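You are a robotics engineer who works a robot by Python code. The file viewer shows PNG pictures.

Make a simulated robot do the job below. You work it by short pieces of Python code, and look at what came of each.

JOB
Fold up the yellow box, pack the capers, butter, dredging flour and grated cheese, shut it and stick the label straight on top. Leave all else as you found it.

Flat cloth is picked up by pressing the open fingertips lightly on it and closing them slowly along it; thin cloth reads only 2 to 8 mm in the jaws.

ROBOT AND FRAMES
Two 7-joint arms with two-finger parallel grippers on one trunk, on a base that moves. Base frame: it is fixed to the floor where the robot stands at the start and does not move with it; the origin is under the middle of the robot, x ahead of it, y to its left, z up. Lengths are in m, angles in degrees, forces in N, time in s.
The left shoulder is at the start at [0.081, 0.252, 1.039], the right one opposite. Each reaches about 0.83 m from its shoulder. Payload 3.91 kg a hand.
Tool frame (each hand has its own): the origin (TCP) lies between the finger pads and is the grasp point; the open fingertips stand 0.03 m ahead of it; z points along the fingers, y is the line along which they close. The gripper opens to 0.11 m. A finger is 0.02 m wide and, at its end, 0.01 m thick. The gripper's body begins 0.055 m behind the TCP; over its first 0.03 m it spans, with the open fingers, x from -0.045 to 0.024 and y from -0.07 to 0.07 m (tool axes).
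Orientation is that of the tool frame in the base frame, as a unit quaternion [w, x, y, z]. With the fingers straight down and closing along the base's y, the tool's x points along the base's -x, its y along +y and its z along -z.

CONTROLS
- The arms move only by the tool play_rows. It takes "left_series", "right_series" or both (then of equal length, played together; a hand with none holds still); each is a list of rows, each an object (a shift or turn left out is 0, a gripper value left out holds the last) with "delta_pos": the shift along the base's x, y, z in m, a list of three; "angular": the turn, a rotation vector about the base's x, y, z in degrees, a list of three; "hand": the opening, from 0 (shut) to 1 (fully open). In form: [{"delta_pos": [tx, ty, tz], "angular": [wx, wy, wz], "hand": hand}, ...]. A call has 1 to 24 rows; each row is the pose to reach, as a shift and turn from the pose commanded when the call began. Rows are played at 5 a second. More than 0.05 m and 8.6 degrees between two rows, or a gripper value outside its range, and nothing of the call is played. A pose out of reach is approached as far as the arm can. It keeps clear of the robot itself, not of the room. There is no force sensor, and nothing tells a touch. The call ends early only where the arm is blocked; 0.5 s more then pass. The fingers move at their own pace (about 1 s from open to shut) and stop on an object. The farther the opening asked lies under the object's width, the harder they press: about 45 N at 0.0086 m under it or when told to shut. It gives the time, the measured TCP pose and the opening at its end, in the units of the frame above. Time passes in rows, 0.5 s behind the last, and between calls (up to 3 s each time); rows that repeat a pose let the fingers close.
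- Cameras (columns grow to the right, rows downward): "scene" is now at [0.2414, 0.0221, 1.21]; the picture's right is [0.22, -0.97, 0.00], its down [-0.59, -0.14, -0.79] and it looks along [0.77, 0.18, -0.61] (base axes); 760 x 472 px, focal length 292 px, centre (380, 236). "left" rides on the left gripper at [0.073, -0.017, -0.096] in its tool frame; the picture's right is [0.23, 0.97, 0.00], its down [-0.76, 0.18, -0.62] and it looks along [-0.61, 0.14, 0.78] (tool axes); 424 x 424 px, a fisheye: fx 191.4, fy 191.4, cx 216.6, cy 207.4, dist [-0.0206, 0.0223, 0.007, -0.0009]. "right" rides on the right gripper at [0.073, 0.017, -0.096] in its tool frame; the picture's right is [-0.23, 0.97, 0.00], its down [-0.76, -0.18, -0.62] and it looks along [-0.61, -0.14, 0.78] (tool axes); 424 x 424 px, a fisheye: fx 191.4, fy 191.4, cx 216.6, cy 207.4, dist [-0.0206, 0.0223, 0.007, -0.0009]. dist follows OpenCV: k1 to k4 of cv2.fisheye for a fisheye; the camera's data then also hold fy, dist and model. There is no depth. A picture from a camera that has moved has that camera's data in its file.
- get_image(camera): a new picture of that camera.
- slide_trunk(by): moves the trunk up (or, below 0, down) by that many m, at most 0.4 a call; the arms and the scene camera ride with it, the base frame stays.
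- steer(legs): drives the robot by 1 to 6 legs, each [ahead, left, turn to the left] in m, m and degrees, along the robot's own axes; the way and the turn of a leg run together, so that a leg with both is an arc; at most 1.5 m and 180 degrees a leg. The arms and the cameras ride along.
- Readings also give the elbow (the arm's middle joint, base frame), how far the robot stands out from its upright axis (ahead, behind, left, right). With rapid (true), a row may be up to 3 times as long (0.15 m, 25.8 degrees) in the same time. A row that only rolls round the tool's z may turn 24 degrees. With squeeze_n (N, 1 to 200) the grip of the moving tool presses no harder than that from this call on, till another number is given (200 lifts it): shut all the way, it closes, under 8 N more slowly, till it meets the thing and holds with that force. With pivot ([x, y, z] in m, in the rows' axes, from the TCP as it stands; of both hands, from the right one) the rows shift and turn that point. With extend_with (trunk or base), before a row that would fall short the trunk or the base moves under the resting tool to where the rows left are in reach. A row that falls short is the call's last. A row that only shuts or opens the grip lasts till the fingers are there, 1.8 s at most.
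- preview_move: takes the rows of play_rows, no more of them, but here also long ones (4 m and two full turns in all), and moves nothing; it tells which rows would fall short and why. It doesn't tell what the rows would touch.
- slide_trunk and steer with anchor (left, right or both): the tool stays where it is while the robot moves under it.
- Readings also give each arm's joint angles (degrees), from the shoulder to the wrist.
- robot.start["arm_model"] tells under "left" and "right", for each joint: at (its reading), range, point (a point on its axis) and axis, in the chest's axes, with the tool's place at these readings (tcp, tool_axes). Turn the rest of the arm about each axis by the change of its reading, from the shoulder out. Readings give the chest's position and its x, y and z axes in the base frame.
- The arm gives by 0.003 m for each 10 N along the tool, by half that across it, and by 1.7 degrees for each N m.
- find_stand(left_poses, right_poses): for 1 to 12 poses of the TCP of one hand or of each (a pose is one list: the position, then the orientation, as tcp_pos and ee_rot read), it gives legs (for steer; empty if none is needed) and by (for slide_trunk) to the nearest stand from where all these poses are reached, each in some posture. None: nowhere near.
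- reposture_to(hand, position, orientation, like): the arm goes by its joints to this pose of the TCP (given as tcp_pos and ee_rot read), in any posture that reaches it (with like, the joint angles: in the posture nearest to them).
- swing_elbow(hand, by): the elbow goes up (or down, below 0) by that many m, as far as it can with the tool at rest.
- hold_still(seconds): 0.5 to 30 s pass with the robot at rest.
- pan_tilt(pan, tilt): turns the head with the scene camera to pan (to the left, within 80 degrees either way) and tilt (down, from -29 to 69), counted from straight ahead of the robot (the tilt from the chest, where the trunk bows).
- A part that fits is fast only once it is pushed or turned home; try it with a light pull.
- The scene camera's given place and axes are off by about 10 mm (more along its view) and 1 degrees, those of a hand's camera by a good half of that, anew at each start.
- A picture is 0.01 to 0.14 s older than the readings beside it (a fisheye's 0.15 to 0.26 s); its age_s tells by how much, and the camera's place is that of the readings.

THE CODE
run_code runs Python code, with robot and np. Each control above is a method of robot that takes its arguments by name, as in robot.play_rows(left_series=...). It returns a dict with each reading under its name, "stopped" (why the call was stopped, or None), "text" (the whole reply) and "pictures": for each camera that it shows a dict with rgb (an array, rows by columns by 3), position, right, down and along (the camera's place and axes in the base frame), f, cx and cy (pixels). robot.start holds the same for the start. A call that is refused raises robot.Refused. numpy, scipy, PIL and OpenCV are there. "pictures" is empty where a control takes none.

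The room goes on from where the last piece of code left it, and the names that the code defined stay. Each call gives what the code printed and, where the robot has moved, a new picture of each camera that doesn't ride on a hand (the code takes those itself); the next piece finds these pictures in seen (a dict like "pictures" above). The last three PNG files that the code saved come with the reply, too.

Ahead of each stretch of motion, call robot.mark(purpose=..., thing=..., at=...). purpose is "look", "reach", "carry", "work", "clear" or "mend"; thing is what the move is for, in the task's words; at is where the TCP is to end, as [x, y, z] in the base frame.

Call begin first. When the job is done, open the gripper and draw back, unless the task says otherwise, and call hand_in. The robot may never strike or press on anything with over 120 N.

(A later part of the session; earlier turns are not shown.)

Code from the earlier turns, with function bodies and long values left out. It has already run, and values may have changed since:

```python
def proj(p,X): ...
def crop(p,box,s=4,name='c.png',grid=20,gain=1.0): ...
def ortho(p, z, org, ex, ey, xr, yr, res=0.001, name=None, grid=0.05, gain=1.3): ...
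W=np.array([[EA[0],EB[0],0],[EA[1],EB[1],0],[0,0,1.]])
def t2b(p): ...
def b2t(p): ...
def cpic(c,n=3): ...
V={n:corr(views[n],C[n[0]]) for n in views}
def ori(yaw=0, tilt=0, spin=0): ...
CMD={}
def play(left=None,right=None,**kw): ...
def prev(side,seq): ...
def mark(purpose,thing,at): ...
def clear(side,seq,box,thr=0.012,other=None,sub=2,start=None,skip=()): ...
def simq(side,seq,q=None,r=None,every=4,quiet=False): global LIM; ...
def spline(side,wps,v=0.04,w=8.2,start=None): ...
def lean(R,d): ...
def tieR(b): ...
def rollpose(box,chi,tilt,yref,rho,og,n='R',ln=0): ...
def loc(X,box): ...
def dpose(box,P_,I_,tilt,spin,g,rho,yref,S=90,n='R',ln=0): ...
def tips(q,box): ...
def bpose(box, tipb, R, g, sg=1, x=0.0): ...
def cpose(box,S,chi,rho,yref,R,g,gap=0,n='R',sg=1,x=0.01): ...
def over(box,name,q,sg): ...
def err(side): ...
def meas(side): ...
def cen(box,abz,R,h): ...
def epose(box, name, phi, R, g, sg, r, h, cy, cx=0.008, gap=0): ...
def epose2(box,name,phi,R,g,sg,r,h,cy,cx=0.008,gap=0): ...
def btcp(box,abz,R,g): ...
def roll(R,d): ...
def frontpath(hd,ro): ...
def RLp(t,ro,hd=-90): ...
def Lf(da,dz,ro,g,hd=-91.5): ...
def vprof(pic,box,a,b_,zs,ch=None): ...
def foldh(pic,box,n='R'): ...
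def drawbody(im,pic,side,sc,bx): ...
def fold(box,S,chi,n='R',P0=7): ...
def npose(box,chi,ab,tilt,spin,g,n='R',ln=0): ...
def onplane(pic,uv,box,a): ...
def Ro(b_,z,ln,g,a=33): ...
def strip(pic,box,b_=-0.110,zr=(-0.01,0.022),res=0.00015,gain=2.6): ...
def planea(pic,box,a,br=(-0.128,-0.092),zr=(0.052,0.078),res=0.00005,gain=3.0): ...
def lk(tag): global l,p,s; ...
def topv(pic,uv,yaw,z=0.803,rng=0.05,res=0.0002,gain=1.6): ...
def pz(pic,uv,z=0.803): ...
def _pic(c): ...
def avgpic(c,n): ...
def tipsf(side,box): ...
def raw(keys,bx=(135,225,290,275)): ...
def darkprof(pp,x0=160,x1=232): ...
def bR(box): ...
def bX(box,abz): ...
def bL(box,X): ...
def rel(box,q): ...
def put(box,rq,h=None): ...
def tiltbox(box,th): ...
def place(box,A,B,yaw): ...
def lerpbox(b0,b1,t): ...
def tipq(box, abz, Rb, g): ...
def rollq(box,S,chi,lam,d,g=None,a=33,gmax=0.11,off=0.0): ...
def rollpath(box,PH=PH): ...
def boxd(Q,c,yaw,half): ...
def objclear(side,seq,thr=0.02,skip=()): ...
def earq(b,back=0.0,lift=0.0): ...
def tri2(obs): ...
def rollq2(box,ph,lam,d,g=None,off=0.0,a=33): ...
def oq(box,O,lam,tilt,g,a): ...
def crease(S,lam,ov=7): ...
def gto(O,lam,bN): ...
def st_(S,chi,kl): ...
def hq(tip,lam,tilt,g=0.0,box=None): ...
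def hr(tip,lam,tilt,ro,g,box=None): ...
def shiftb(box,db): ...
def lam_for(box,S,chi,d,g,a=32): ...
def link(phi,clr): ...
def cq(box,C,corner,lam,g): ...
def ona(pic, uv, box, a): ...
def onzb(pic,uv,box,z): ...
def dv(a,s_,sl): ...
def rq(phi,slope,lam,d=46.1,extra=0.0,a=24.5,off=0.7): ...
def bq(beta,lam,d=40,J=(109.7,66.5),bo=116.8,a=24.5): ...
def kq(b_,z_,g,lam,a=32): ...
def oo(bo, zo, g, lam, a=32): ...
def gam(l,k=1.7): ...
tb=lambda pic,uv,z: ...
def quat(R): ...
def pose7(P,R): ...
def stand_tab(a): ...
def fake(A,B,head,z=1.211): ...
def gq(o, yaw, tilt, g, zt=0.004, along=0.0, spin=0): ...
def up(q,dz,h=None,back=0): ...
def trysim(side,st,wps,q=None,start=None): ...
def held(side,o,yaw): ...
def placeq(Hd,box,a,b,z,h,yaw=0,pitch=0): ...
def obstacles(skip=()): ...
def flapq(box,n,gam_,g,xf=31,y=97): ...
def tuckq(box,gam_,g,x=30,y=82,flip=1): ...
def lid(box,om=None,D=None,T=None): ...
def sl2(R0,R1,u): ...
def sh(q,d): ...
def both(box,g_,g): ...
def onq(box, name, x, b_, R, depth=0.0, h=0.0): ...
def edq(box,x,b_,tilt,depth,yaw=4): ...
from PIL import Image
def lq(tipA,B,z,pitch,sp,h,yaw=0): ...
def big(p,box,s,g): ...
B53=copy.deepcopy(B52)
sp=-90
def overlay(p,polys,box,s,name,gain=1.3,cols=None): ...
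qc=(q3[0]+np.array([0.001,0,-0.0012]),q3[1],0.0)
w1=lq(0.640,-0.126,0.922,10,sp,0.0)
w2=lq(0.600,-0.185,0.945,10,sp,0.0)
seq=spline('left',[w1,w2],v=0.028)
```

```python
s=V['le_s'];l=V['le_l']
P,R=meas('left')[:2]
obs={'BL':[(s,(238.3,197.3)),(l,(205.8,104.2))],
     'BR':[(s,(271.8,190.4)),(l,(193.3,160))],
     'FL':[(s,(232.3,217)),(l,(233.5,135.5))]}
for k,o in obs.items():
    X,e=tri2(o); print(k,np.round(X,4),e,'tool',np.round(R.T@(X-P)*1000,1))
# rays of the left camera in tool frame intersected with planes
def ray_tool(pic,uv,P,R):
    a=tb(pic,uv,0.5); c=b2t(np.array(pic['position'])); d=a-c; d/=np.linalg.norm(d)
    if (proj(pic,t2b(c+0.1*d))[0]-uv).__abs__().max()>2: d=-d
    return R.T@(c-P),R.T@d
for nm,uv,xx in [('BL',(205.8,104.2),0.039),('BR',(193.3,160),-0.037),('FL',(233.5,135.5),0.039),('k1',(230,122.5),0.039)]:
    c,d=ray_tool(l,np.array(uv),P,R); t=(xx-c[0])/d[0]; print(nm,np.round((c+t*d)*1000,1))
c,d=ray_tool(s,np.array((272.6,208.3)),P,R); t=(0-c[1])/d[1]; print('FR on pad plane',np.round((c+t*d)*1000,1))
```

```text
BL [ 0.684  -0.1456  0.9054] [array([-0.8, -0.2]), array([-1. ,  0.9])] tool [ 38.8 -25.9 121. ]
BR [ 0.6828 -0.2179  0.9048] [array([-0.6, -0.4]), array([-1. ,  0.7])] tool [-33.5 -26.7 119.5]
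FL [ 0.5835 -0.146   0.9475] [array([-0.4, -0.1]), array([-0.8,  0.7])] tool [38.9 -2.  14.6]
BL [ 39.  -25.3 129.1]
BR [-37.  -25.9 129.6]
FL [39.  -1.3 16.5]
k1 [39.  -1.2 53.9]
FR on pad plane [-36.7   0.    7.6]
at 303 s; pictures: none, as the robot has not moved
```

```python
YW=1.1
def lplace(dA,z,h=0.0,dB=0.0,pitch=10):
    # dA: tip position along box axis relative to the lid centre
    c=np.array([0.535,-0.3728]); u=np.array([np.cos(np.radians(YW)),np.sin(np.radians(YW))]); v=np.array([-u[1],u[0]])
    p=c+u*dA+v*(dB-0.001)
    return lq(p[0],p[1],z,pitch,sp,h,yaw=YW)
hov=lplace(-0.029,0.914)
w1=lq(0.535,-0.305,0.940,10,sp,0.0,yaw=0.6)
seq=spline('left',[w1,hov],v=0.03)
print(len(seq))
for q in seq: print(np.round(q[0]+0.03*q[1][:,2],3))
clear('left',seq,B53,thr=0.03,other=tuple(CMD['right']))
simq('left',seq,every=2); prev('left',seq)
```

```text
8
[ 0.586 -0.209  0.945]
[ 0.572 -0.233  0.944]
[ 0.559 -0.256  0.943]
[ 0.547 -0.28   0.942]
[ 0.536 -0.304  0.94 ]
[ 0.525 -0.327  0.935]
[ 0.515 -0.351  0.926]
[ 0.506 -0.374  0.914]
1 [ 0.542 -0.233  0.949] body:F 24 body:FL 24 body:SL 21 body:PL 21 body:IL 22 body:L 24 body:T 28 body:DL 24
2 [ 0.53  -0.257  0.948] body:F 21 body:L 21 body:T 21 body:FL 23 body:DL 23 body:SL 20 body:PL 20 body:IL 21
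3 [ 0.517 -0.28   0.947] body:F 21 body:L 23 body:T 23 body:FL 23 body:DL 28 body:SL 20 body:PL 21 body:IL 22
4 [ 0.506 -0.304  0.945] body:F 25 body:L 29 body:T 29 body:FL 27 body:SL 26 body:PL 28 body:IL 28
1 [ 0.542 -0.233  0.949] [  87.   13. -104.   98.  -16.  -86.   14.] elbow [0.32 0.06 1.07] wrist [ 0.36 -0.23  0.98] 
3 [ 0.517 -0.28   0.947] [  85.    6. -104.   96.  -16.  -91.   13.] elbow [0.32 0.02 1.06] wrist [ 0.33 -0.28  0.98] 
5 [ 0.495 -0.328  0.94 ] [  82.   -2. -104.   91.  -16.  -94.   13.] elbow [ 0.31 -0.03  1.05] wrist [ 0.31 -0.33  0.97] 
7 [ 0.476 -0.375  0.919] [  79.  -11. -106.   81.  -17.  -95.   14.] elbow [ 0.29 -0.08  1.03] wrist [ 0.29 -0.38  0.95] 
every row is in reach
at 303 s; pictures: scene
```

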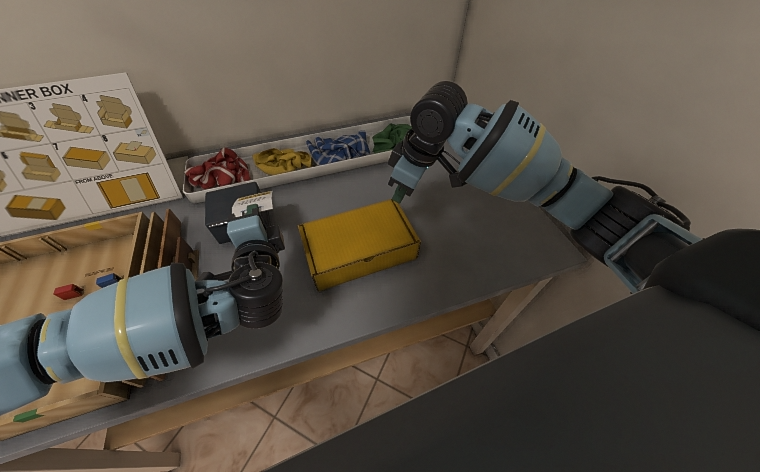

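```python
hov=lplace(-0.029,0.919)
w1=lq(0.532,-0.305,0.943,10,sp,0.0,yaw=0.6)
seq=spline('left',[w1,hov],v=0.03)
a,b=seq[-2],seq[-1]
seq=seq[:-1]+[((a[0]*0.3+b[0]*0.7),b[1],b[2]),b]
mark('carry','label',lplace(-0.038,0.880)[0])
r=play(left=seq)
V['lf_s']=cpic('scene',3); V['lf_l']=cpic('left',3); V['lf_r']=cpic('right',3)
crop(V['lf_s'],(290,185,430,300),s=9,name='a.png',grid=10,gain=1.3)
crop(V['lf_l'],(100,20,300,260),s=5,name='b.png',grid=10,gain=1.6)
crop(V['lf_r'],(170,30,400,240),s=5,name='c.png',grid=10,gain=1.5)
```

```text
left tcp [ 0.4767 -0.3768  0.9255] err mm [ 0.2 -1.9  1.3] deg [-0.1  0.2 -0.5] gap 0.0 q [79.3, -10.6, -105.2, 82.0, -16.9, -94.8, 12.9] elbow [ 0.296 -0.08   1.039]
t 305.4 stopped None out [0.595, 0.28, 0.316, 0.528] chest [ 0.012 -0.258  1.21 ]
at 305 s; pictures: scene, a.png, b.png, c.png
```

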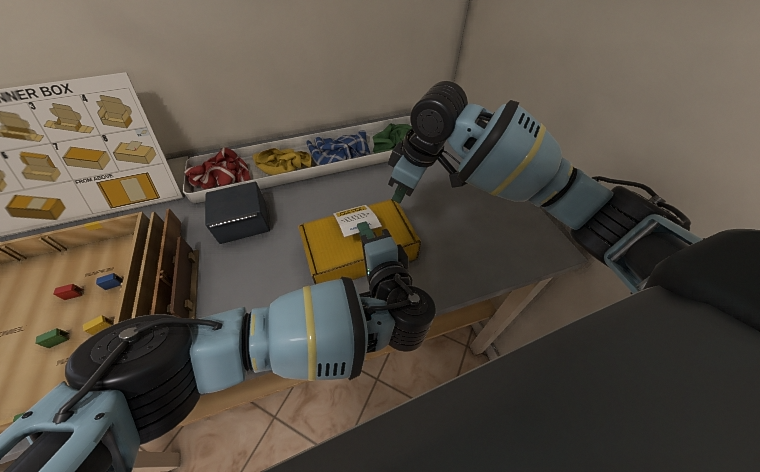

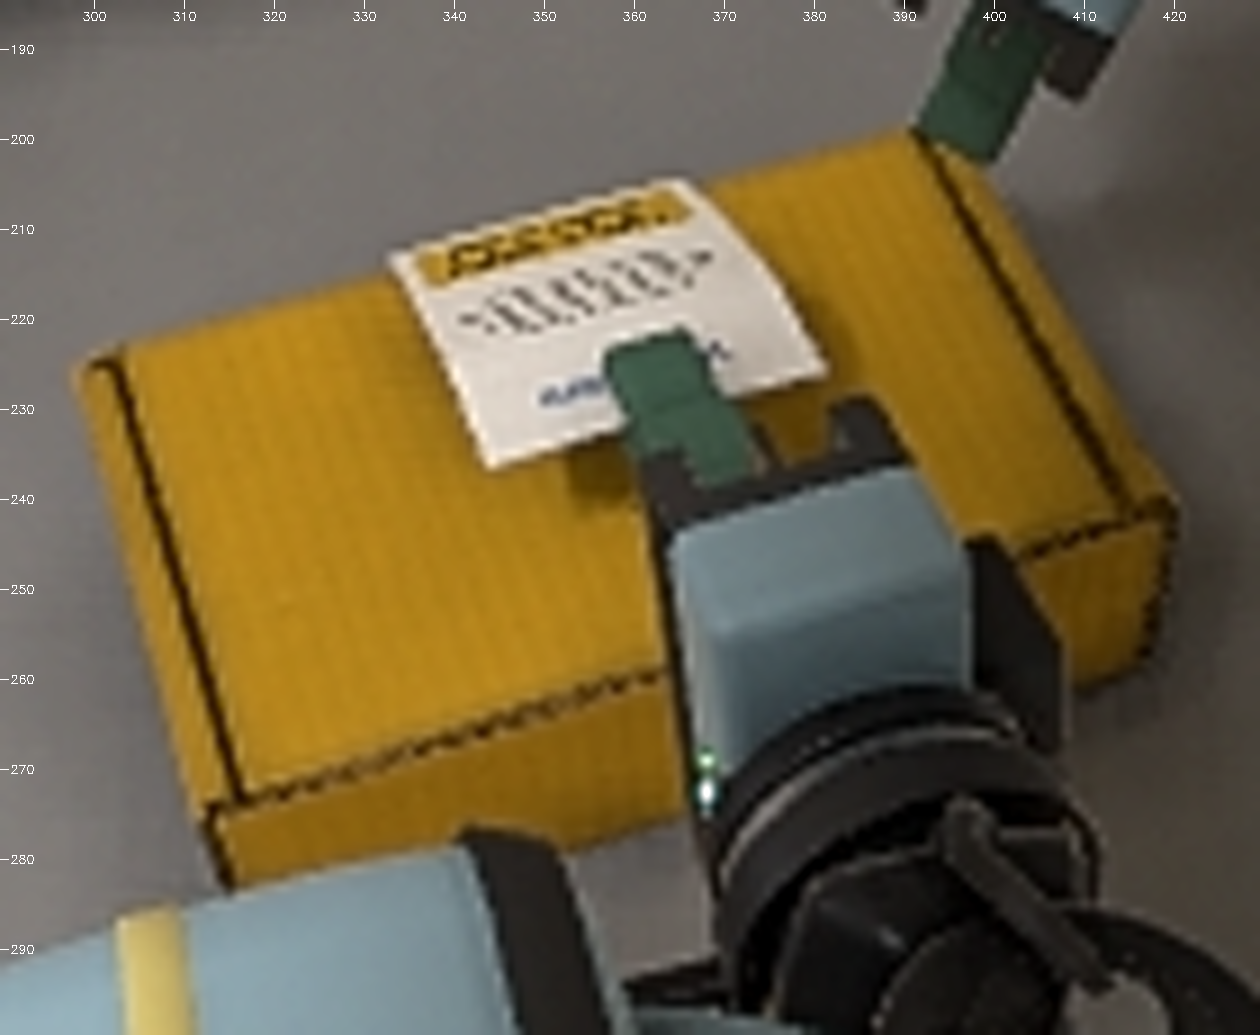

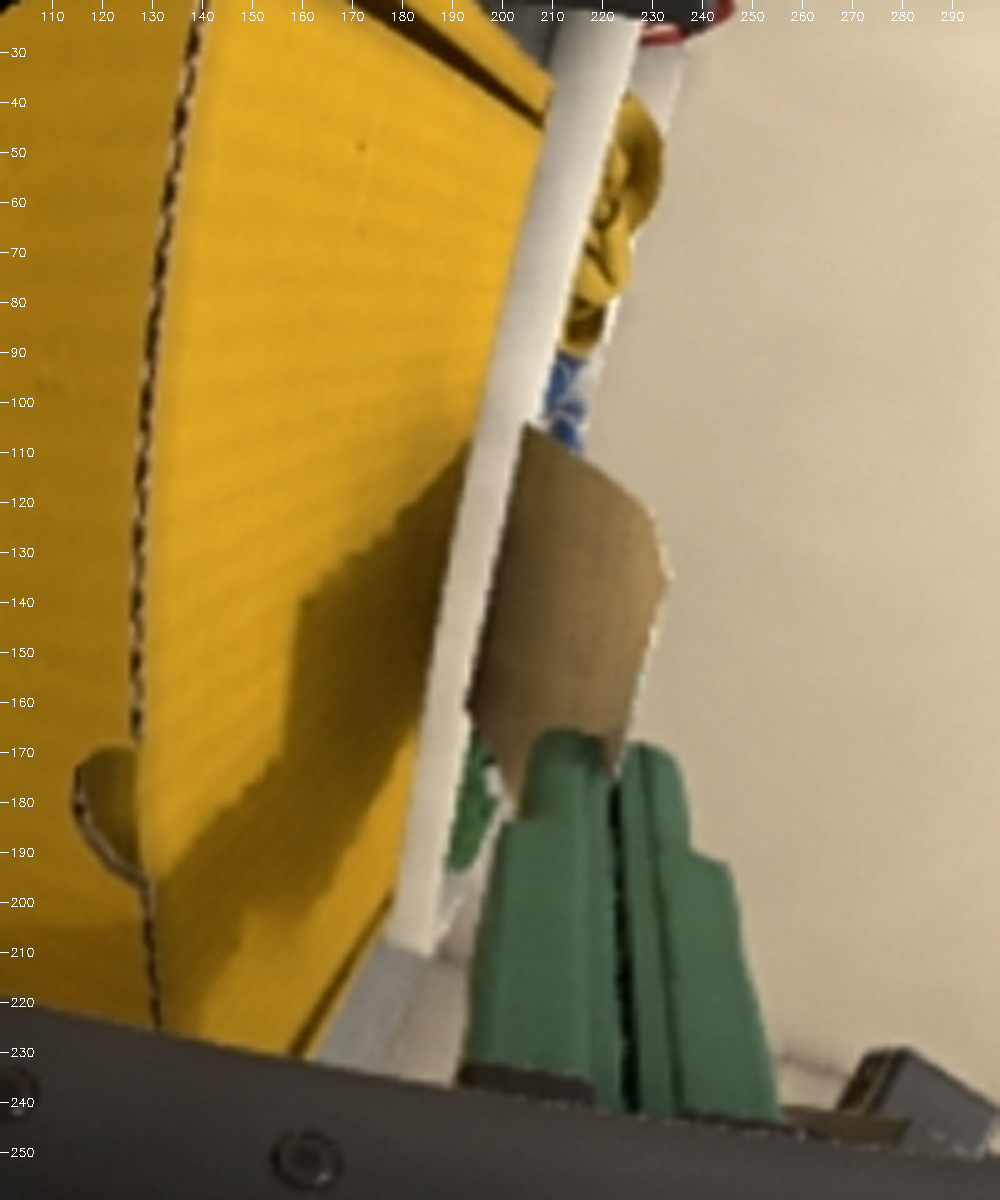

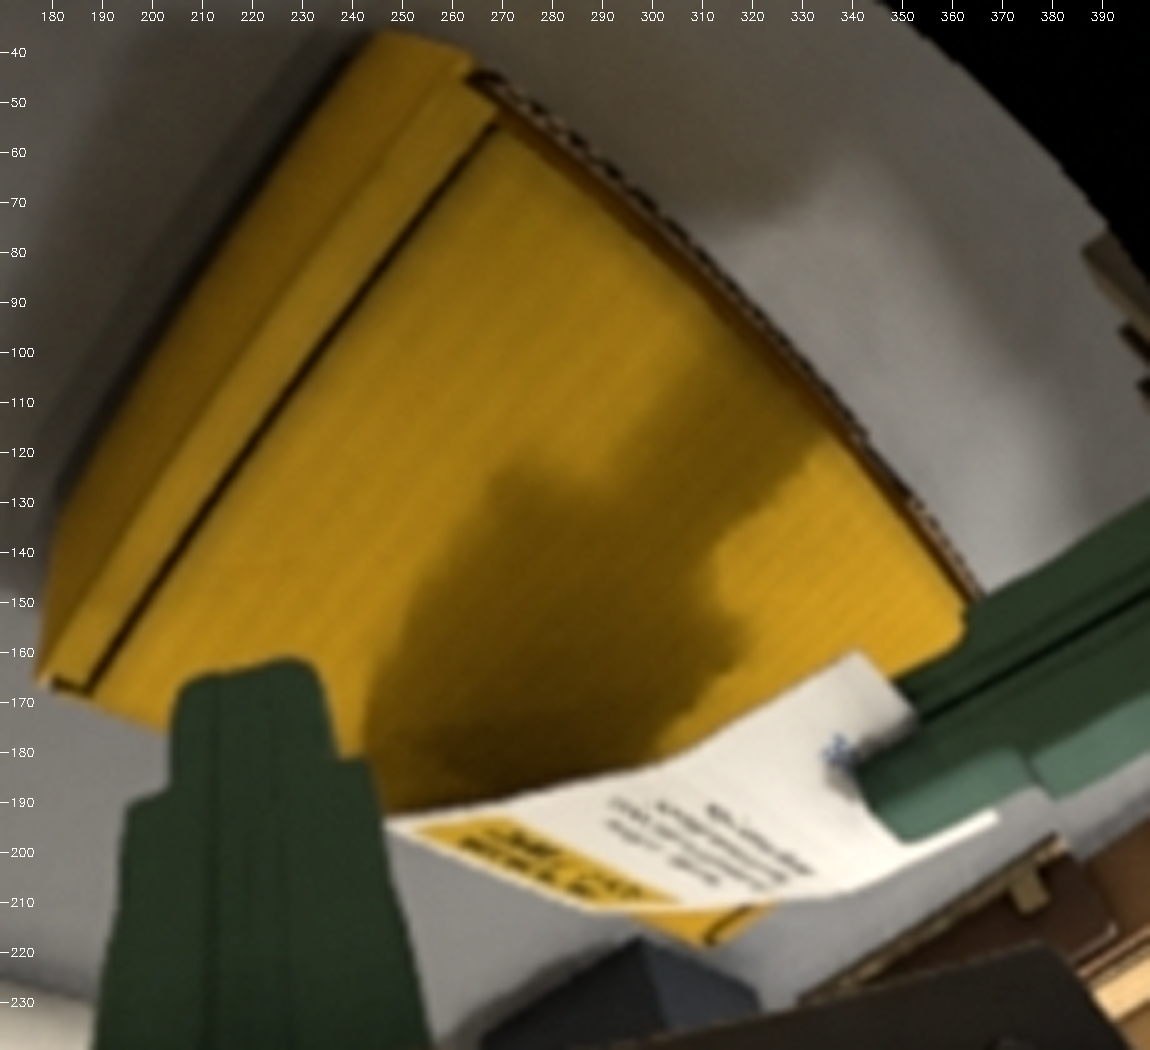

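```python
s=V['lf_s'];l=V['lf_l'];r_=V['lf_r']
obs={'BL':[(s,(332.5,212.8)),(l,(204.7,104)),(r_,(287,211.7))],
     'BR':[(s,(365.7,204.4)),(l,(193.3,160.5)),(r_,(245.5,193))],
     'FL':[(s,(343.7,236.4)),(l,(233.7,135)),(r_,(369.5,193))],
     'FR':[(s,(381.7,225.9)),(r_,(341,159.3))],
     'lidBL':[(s,(303,224.2)),(l,(208,46)),(r_,(310,217.5))],
     'lidBR':[(s,(390.3,199)),(l,(177.5,198)),(r_,(189,168.5))],
     'boxFR':[(s,(420,240.3)),(r_,(265,42))],
     }
X={}
for k,o in obs.items():
    X[k],e=tri2(o); print(k,np.round(X[k],4),e)
def yaw_of(a,b): d=b-a; return np.degrees(np.arctan2(d[1],d[0]))
print('label left edge',yaw_of(X['FL'],X['BL']),'right edge',yaw_of(X['FR'],X['BR']),'far edge',yaw_of(X['BR'],X['BL'])-90,'near',yaw_of(X['FR'],X['FL'])-90)
print('lid back edge',yaw_of(X['lidBR'],X['lidBL'])-90)
for nm,pic,pts in [('scene front',s,[(312.3,274.3),(420,240.3)]),('scene back',s,[(303,224.2),(390.3,199)]),('scene lgap',s,[(316.3,272.5),(302.3,225)]),('scene rgap',s,[(414.8,240.5),(391.3,199.5)]),
                   ('right rgap',r_,[(269.3,53.5),(187.5,167.5)]),('scene labelfar',s,[(332.5,212.8),(365.7,204.4)])]:
    z=0.865 if 'label' not in nm else 0.879
    a,b=[tb(pic,uv,z) for uv in pts]; print(nm,np.round(a,4),np.round(b,4),round(yaw_of(a,b),2))
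```

```text
BL [ 0.5948 -0.3348  0.8795] [array([ 0.3, -0.7]), array([ 0.6, -1. ]), array([ 0.3, -1.3])]
BR [ 0.5934 -0.4105  0.8804] [array([-0.3, -0.4]), array([0.1, 0.2]), array([ 0.2, -1. ])]
FL [ 0.4895 -0.336   0.9231] [array([ 0., -1.]), array([ 0.3, -1.6]), array([ 0.7, -1.8])]
FR [ 0.4906 -0.4115  0.9228] [array([-0.7, -1. ]), array([ 0.7, -3.2])]
lidBL [ 0.5954 -0.2661  0.8677] [array([ 0.1, -1. ]), array([ 1. , -0.9]), array([ 0.1, -1.7])]
lidBR [ 0.5999 -0.4757  0.8679] [array([0.8, 0.1]), array([ 2., -2.]), array([-0. , -2.6])]
boxFR [ 0.4675 -0.4892  0.8678] [array([-0.7, -0.3]), array([-0.4, -2.1])]
label left edge 0.6397312366137174 right edge 0.5501585434538401 far edge -1.1084454612984729 near 0.8230126169541307
lid back edge 1.2312558007298264
scene front [ 0.4624 -0.2594  0.865 ] [ 0.4681 -0.4914  0.865 ] -88.59
scene back [ 0.595  -0.2653  0.865 ] [ 0.6036 -0.4751  0.865 ] -87.65
scene lgap [ 0.4638 -0.2676  0.865 ] [ 0.5933 -0.2634  0.865 ] 1.86
scene rgap [ 0.4713 -0.4808  0.865 ] [ 0.6012 -0.4767  0.865 ] 1.81
right rgap [ 0.4732 -0.4791  0.865 ] [ 0.6049 -0.475   0.865 ] 1.78
scene labelfar [ 0.5934 -0.3337  0.879 ] [ 0.5933 -0.4111  0.879 ] -90.07
at 305 s; pictures: none, as the robot has not moved
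```

```python
YW=2.0
def lp2(A,z,h=0.0,B=None,pitch=10):
    B=-0.3735+(A-0.506)*0.026 if B is None else B
    return lq(A,B,z,pitch,sp,h,yaw=YW)
cur=CMD['left']; print('cmd tip now',np.round(cur[0]+0.03*cur[1][:,2],4))
B0=(cur[0]+0.03*cur[1][:,2])[1]
sL=[lp2(A,z,B=B0+0.0005+(A-0.506)*0.026) for A,z in [(0.5035,0.914),(0.502,0.908),(0.5015,0.903),(0.4998,0.897),(0.498,0.891),(0.4965,0.886),(0.4953,0.882),(0.4948,0.8795)]]
RP=ori(1.5,4,0); HP=0.255
def rp(dA,z,h=HP,dB=0.0):
    c=np.array([0.533,-0.3727]); u=np.array([np.cos(np.radians(1.5)),np.sin(np.radians(1.5))]); v=np.array([-u[1],u[0]])
    p=c+u*dA+v*dB
    return (np.array([p[0],p[1],z])-0.03*RP[:,2],RP,h)
rh=rp(0.038,0.897)
rm=(np.array([0.562,-0.42,0.948]),sl2(CMD['right'][1],RP,0.55),0.14)
sR=spline('right',[rm,rh],v=0.022,w=7)
print(len(sL),len(sR))
for q in sR: print(np.round(q[0]+0.03*q[1][:,2],3))
clear('left',sL,B53,thr=0.01,other=rh)
clear('right',sR+[rp(0.038,0.865)],B53,thr=0.05,other=sL[-1],skip=tuple(B53['ang'].keys()))
simq('right',sR+[rp(0.038,0.865)],every=3); prev('right',sR+[rp(0.038,0.865)])
```

```text
cmd tip now [ 0.506  -0.3744  0.919 ]
8 7
[ 0.559 -0.46   0.918]
[ 0.562 -0.445  0.918]
[ 0.564 -0.43   0.918]
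[ 0.566 -0.416  0.918]
[ 0.568 -0.401  0.915]
[ 0.57  -0.386  0.907]
[ 0.571 -0.372  0.897]
5 [ 0.467 -0.375  0.891] f-:F 9 f-:L 8 f-:T 9
6 [ 0.466 -0.375  0.887] f-:F 5 f-:L 4 f-:T 6
7 [ 0.465 -0.375  0.885] f-:F 2 f-:L 2 f-:T 5
3 [ 0.562 -0.418  0.948] f+:hand 48
4 [ 0.565 -0.402  0.944] cam:hand 48 f+:hand 47
5 [ 0.567 -0.387  0.937] cam:hand 47 f+:hand 47
6 [ 0.569 -0.372  0.927] cam:hand 46 f+:hand 49 f-:hand 50
7 [ 0.569 -0.372  0.895] cam:hand 29 f+:hand 47 f-:hand 47
2 [ 0.56  -0.433  0.948] [  73.   30.  -47.   90.   55. -100.   19.] elbow [ 0.31 -0.64  1.05] wrist [ 0.53 -0.45  1.13] 
5 [ 0.567 -0.387  0.937] [  75.   20.  -49.   82.   50. -104.   38.] elbow [ 0.33 -0.59  1.04] wrist [ 0.55 -0.39  1.13] 
7 [ 0.569 -0.372  0.895] [  73.   17.  -50.   76.   46. -101.   42.] elbow [ 0.32 -0.57  1.03] wrist [ 0.56 -0.37  1.08] 
elbow most right -0.677
every row is in reach
at 305 s; pictures: scene
```

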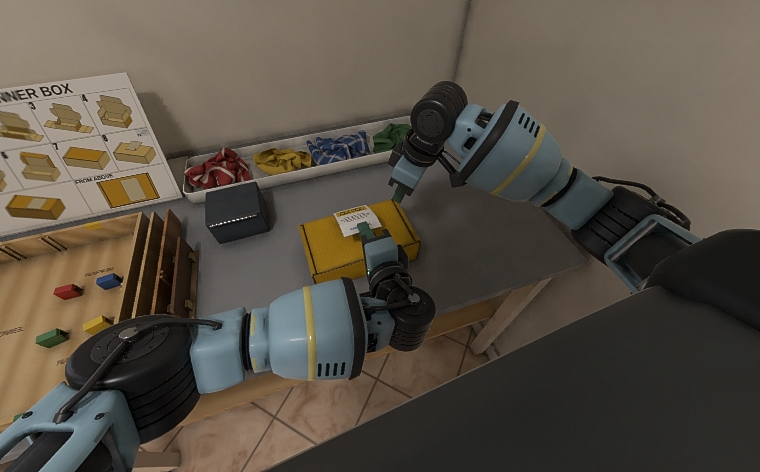

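```python
sL[-1]=lp2(0.495,0.8805,B=B0+0.0005+(0.495-0.506)*0.026)
sL[-2]=lp2(0.4955,0.8825,B=B0+0.0005+(0.4955-0.506)*0.026)
sR2=[ (CMD['right'][0]*0.5+sR[0][0]*0.5, sl2(CMD['right'][1],sR[0][1],0.5), 0.02)]+sR
mark('carry','label',sL[-1][0])
r=play(left=sL,right=sR2)
V['lg_s']=cpic('scene',3); V['lg_l']=cpic('left',3); V['lg_r']=cpic('right',3)
crop(V['lg_s'],(290,185,430,300),s=9,name='a.png',grid=10,gain=1.3)
crop(V['lg_l'],(130,20,300,260),s=5,name='b.png',grid=10,gain=1.6)
crop(V['lg_r'],(70,0,380,240),s=4,name='c.png',grid=10,gain=1.5)
```

```text
left tcp [ 0.4639 -0.3747  0.8857] err mm [-1.6  0.5 -0. ] deg [ 0.   0.1 -0.4] gap 0.0 q [75.3, -12.0, -108.7, 77.1, -18.9, -94.4, 17.1] elbow [ 0.281 -0.089  1.019]
right tcp [ 0.5675 -0.3709  0.9251] err mm [-1.4  0.9 -1.8] deg [-0.1 -0.6 -0. ] gap 0.0283 q [75.0, 16.6, -48.6, 77.8, 46.5, -104.6, 43.1] elbow [ 0.325 -0.567  1.038]
t 307.7 stopped None out [0.616, 0.28, 0.317, 0.406] chest [ 0.011 -0.258  1.211]
at 308 s; pictures: scene, a.png, b.png, c.png
```

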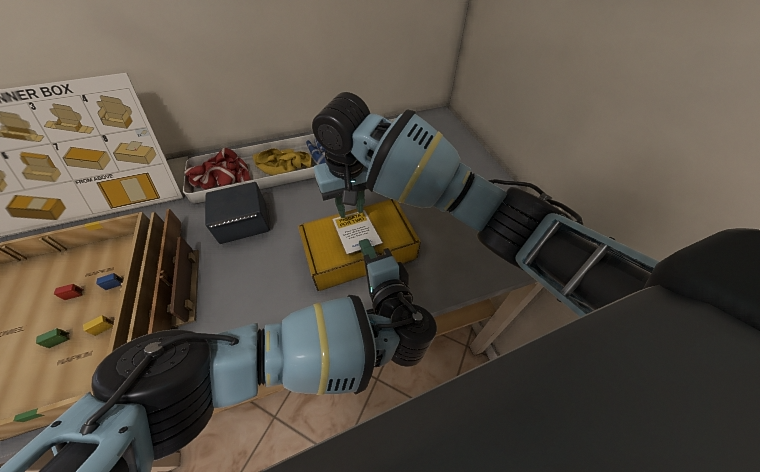

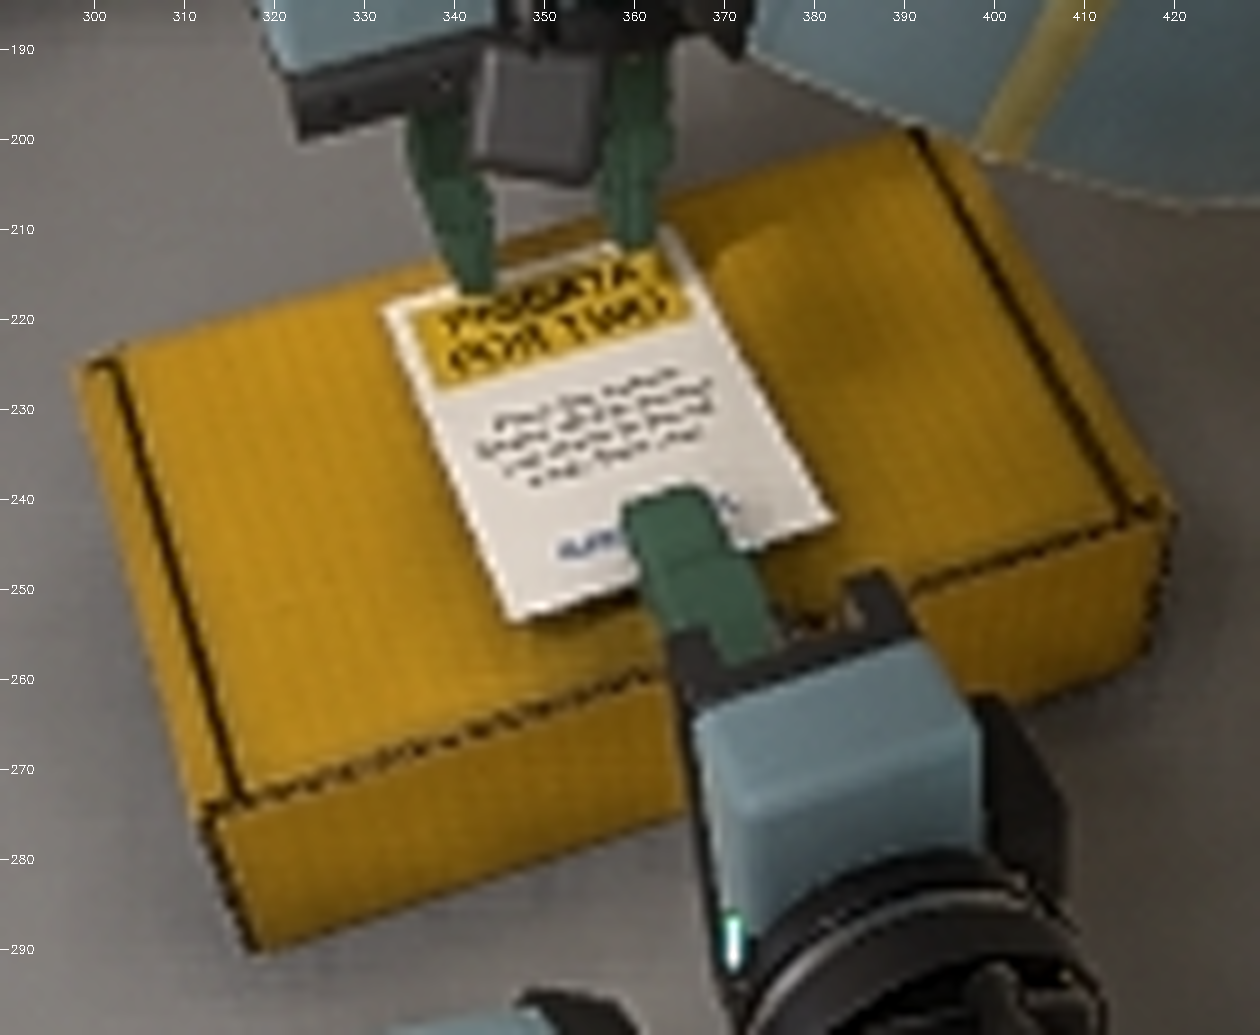

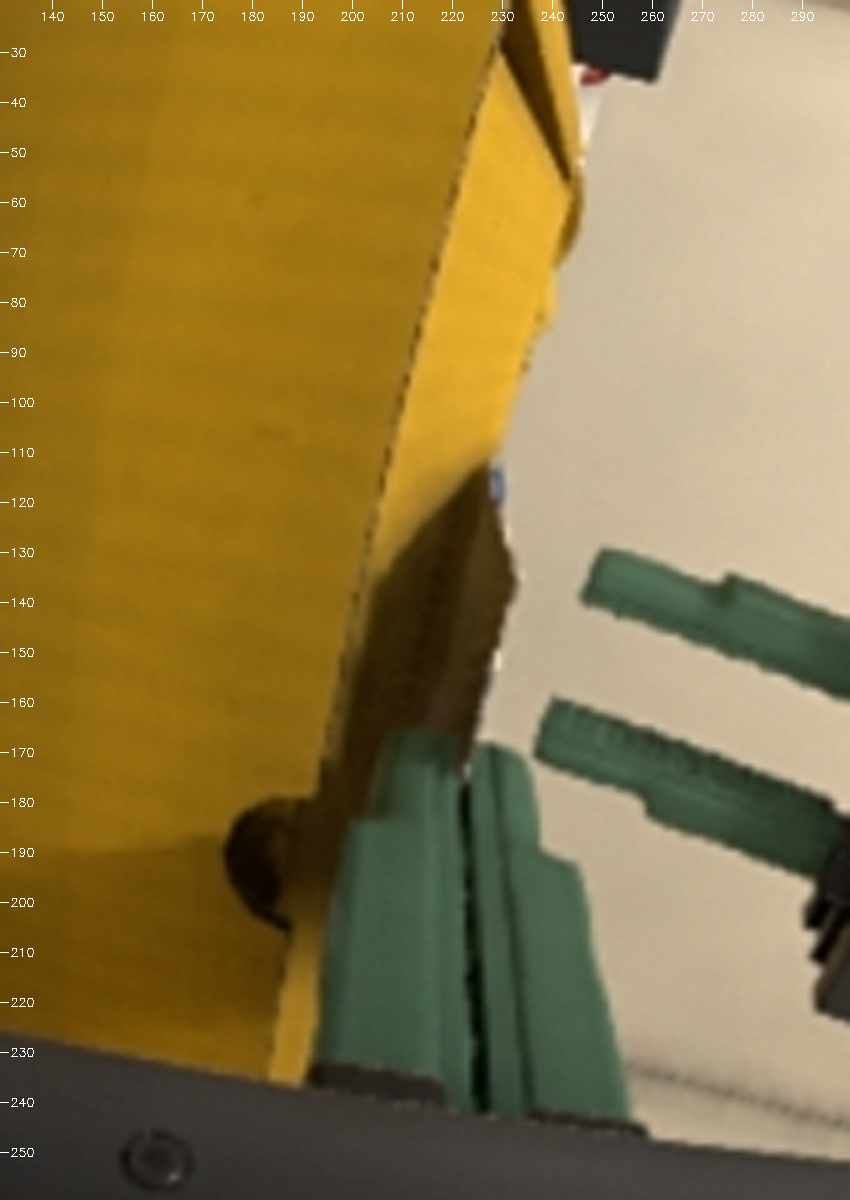

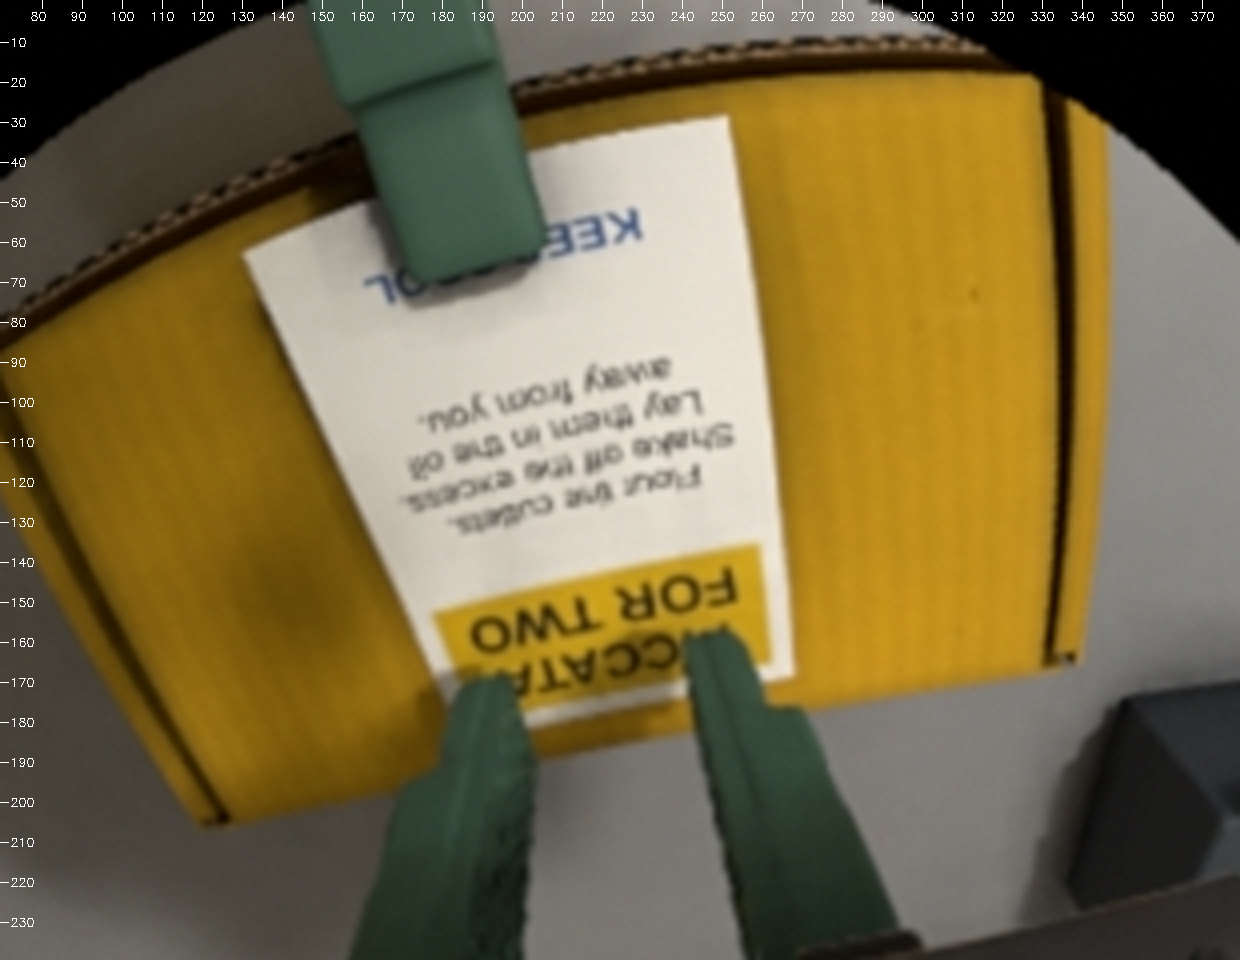

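```python
o=ortho(V['lg_r'],0.8655,(0,0),W[:2,0],W[:2,1],(0.445,0.62),(-0.51,-0.24),res=0.00022,name='a.png',grid=0.02)
r_=V['lg_r']
for nm,uv,z in [('labBL',(268,168.7),0.8655),('labFL',(251.3,28),0.883),('labFR',(130,62.3),0.883),('labRmid',(175.5,165),0.8655),('labRmid2',(163,135),0.8665),('labLmid',(264.5,125),0.8665),
   ('lidBL',(330,166.5),0.8655),('lidBR',(127.5,205.5),0.8655),('lidFL',(328.5,18.5),0.864)]:
    print(nm,np.round(tb(r_,uv,z),4))
```

```text
labBL [ 0.592  -0.3314  0.8655]
labFL [ 0.4772 -0.3356  0.883 ]
labFR [ 0.4798 -0.4114  0.883 ]
labRmid [ 0.5714 -0.4109  0.8655]
labRmid2 [ 0.5414 -0.4119  0.8665]
labLmid [ 0.5496 -0.3321  0.8665]
lidBL [ 0.5988 -0.2659  0.8655]
lidBR [ 0.605  -0.4797  0.8655]
lidFL [ 0.4668 -0.2724  0.864 ]
at 308 s; pictures: a.png
```

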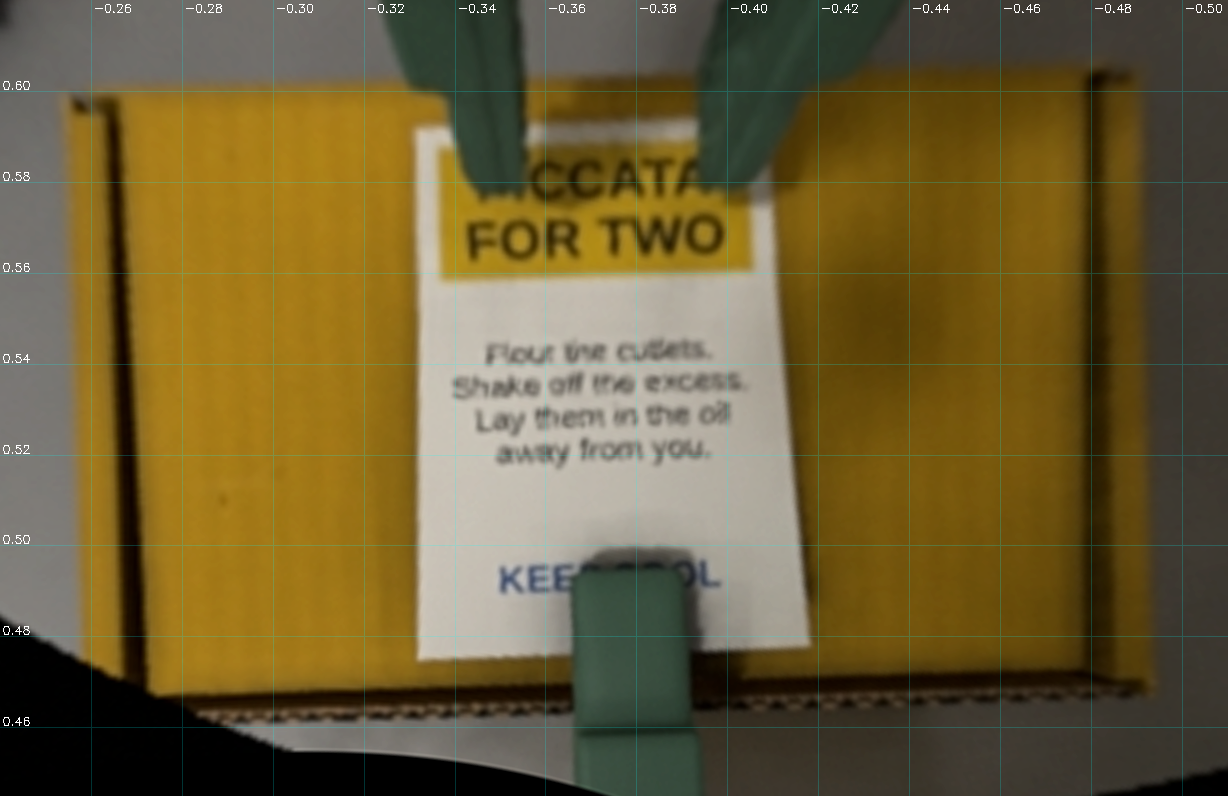

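```python
seq=[rp(0.041,z) for z in (0.884,0.874,0.868,0.8645)]
mark('work','label',seq[-1][0])
r=play(right=seq)
V['lh_s']=cpic('scene',3); V['lh_l']=cpic('left',3); V['lh_r']=cpic('right',3)
crop(V['lh_s'],(290,185,430,300),s=9,name='a.png',grid=10,gain=1.3)
crop(V['lh_l'],(130,60,300,240),s=5,name='b.png',grid=10,gain=1.6)
crop(V['lh_r'],(70,0,380,240),s=4,name='c.png',grid=10,gain=1.5)
```

```text
right tcp [ 0.573  -0.3684  0.8984] err mm [1.1 3.3 4. ] deg [ 0.1 -0.7  0.1] gap 0.0282 q [74.2, 16.3, -50.9, 74.5, 46.2, -100.1, 42.2] elbow [ 0.325 -0.566  1.034]
t 308.9 stopped None out [0.62, 0.28, 0.317, 0.404] chest [ 0.01  -0.259  1.211]
at 309 s; pictures: scene, a.png, b.png, c.png
```

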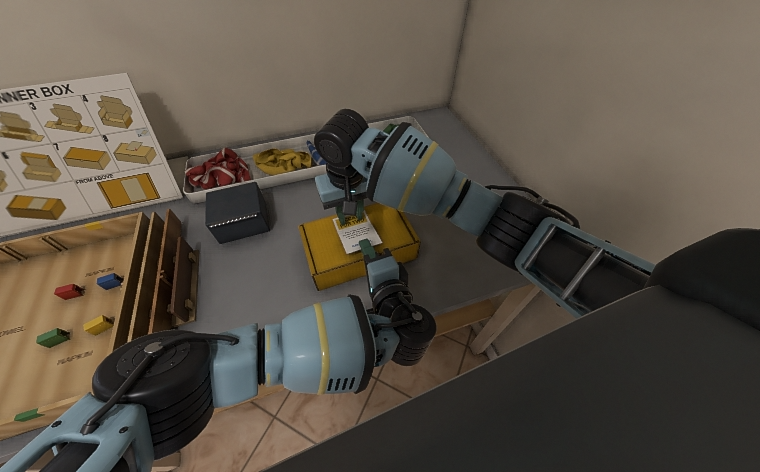

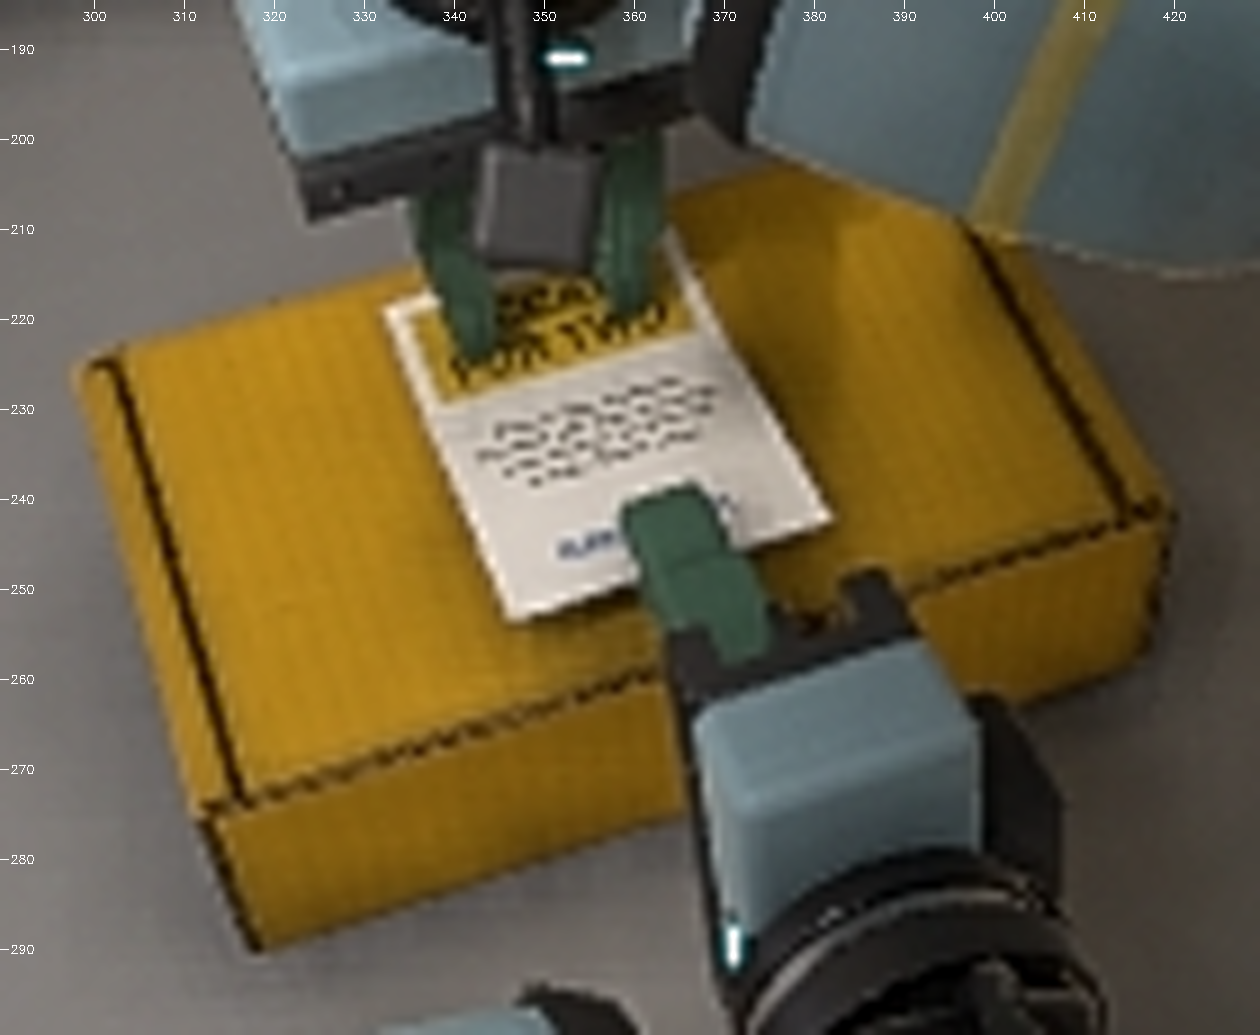

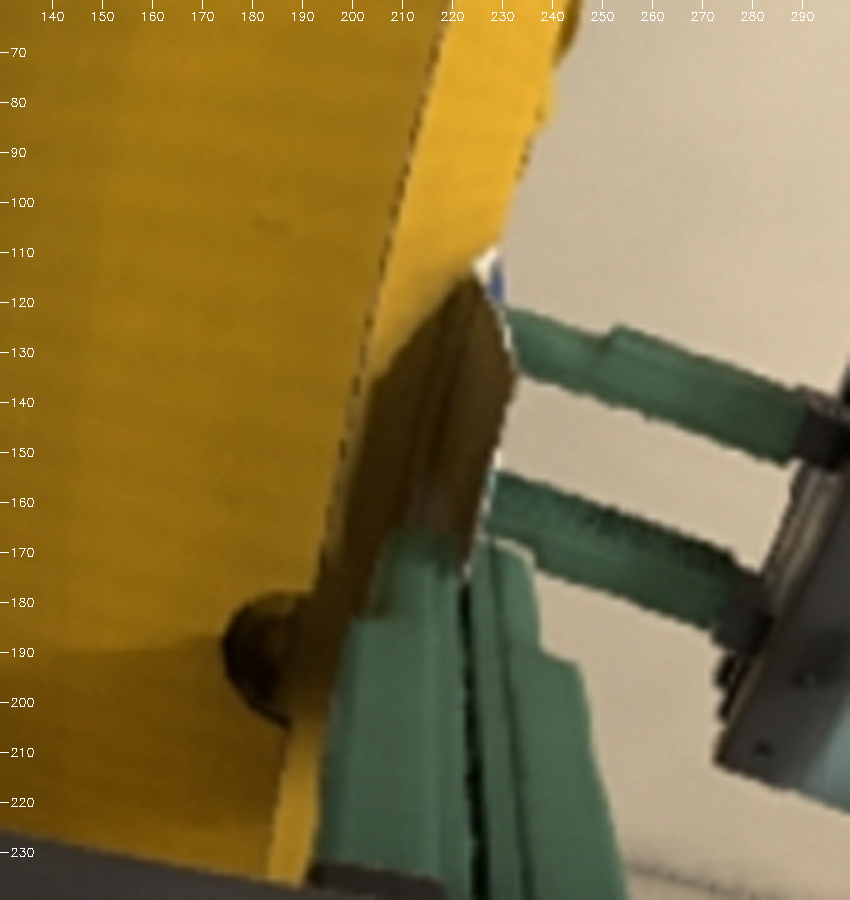

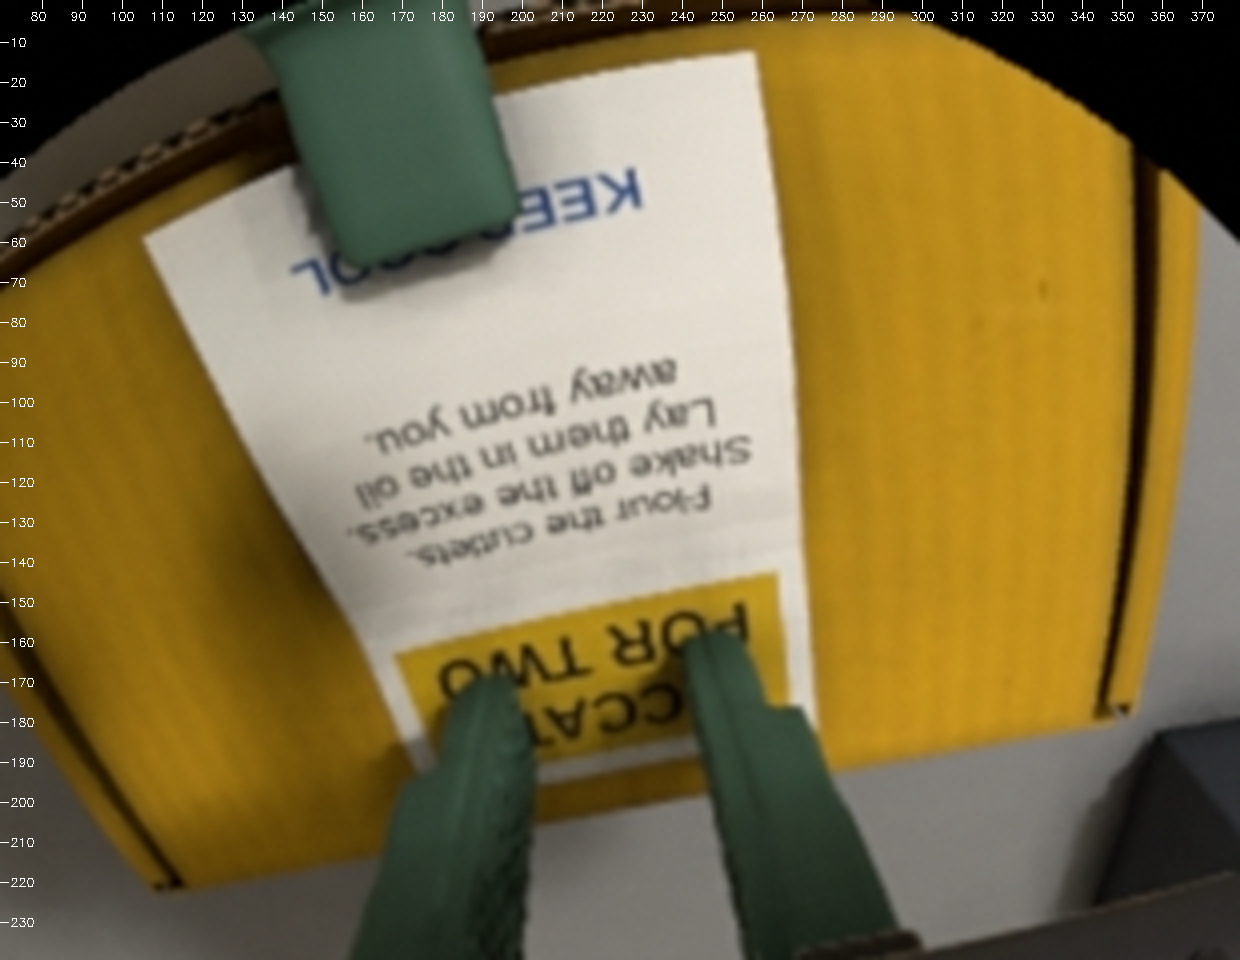

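```python
P0,R0,_=CMD['left']
seq=[(P0+np.array([0,0,0.002]),R0,0.09),(P0+np.array([-0.0005,0,0.004]),R0,0.09),(P0+np.array([-0.0015,0,0.005]),R0,0.09),
     (P0+np.array([-0.012,-0.0003,0.0065]),R0,0.09),(P0+np.array([-0.028,-0.0005,0.009]),R0,0.10)]
qe=(np.array([0.405,-0.255,0.915]),ori(-18,76,-90),0.6)
qm_=(P0+np.array([-0.05,0.022,0.016]),sl2(R0,qe[1],0.2),0.16)
seq+=spline('left',[qm_,qe],v=0.03,start=seq[-1])
print(len(seq))
for q in seq: print(np.round(q[0]+0.03*q[1][:,2],3),round(q[2],2))
clear('left',seq,B53,thr=0.012,other=tuple(CMD['right']))
objclear('left',seq,thr=0.03)
clear('right',[rp(-0.04,0.865)],B53,thr=0.05,other=qe,start=rp(-0.04,0.88),skip=tuple(B53['ang'].keys()))
simq('left',seq,every=3)
```

```text
10
[ 0.495 -0.374  0.882] 0.09
[ 0.494 -0.374  0.884] 0.09
[ 0.494 -0.374  0.886] 0.09
[ 0.483 -0.374  0.887] 0.09
[ 0.467 -0.375  0.89 ] 0.1
[ 0.447 -0.358  0.895] 0.15
[ 0.441 -0.339  0.899] 0.22
[ 0.437 -0.317  0.903] 0.32
[ 0.434 -0.292  0.906] 0.45
[ 0.433 -0.264  0.908] 0.6
0 [ 0.465 -0.375  0.888] f-:F 0 f-:L -0 f-:T 4
1 [ 0.465 -0.375  0.89 ] f-:F 1 f-:L 1 f-:T 5
2 [ 0.464 -0.375  0.891] f-:F 3 f-:L 2 f-:T 6
3 [ 0.453 -0.375  0.892] f-:F 7 f-:L 4 f-:T 6
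4 [ 0.437 -0.376  0.895] f-:F 6 f-:L 5 f-:T 6
5 [ 0.417 -0.358  0.901] f-:F 12
0 [ 0.491 -0.374  0.895] body:hand 20
2 [ 0.464 -0.375  0.891] [  76.  -12. -108.   77.  -19.  -95.   17.] elbow [ 0.28 -0.09  1.02] wrist [ 0.28 -0.38  0.92] 
5 [ 0.417 -0.358  0.901] [  76.   -7. -111.   92.  -20. -101.   15.] elbow [ 0.29 -0.06  1.02] wrist [ 0.23 -0.35  0.94] 
8 [ 0.406 -0.285  0.913] [  83.   10. -115.  113.  -22.  -93.   15.] elbow [0.31 0.04 1.05] wrist [ 0.23 -0.24  0.96] 
9 [ 0.405 -0.255  0.915] [  86.   17. -118.  119.  -23.  -88.   17.] elbow [0.31 0.08 1.07] wrist [ 0.23 -0.2   0.96]
at 309 s; pictures: none, as the robot has not moved
```

```python
seq=[(P0+np.array([0,0,0.0035]),R0,0.07),(P0+np.array([-0.0005,0,0.0048]),R0,0.07),(P0+np.array([-0.0015,0,0.0052]),R0,0.07),
     (P0+np.array([-0.012,-0.0003,0.0065]),R0,0.07),(P0+np.array([-0.028,-0.0005,0.009]),R0,0.07)]
mark('clear','label',np.array([0.405,-0.225,0.925]))
r=play(left=seq)
V['li_s']=cpic('scene',3); V['li_l']=cpic('left',3); V['li_r']=cpic('right',3)
crop(V['li_s'],(290,185,430,300),s=9,name='a.png',grid=10,gain=1.3)
crop(V['li_l'],(130,60,300,240),s=5,name='b.png',grid=10,gain=1.6)
crop(V['li_r'],(70,0,380,240),s=4,name='c.png',grid=10,gain=1.5)
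```

```text
left tcp [ 0.4372 -0.3748  0.8947] err mm [-0.2  0.9 -0. ] deg [-0.1  0.1 -0.2] gap 0.008 q [74.5, -11.7, -108.8, 82.4, -19.8, -99.6, 15.5] elbow [ 0.28  -0.087  1.016]
t 310.4 stopped None out [0.62, 0.28, 0.317, 0.404] chest [ 0.009 -0.259  1.211]
at 310 s; pictures: scene, a.png, b.png, c.png
```

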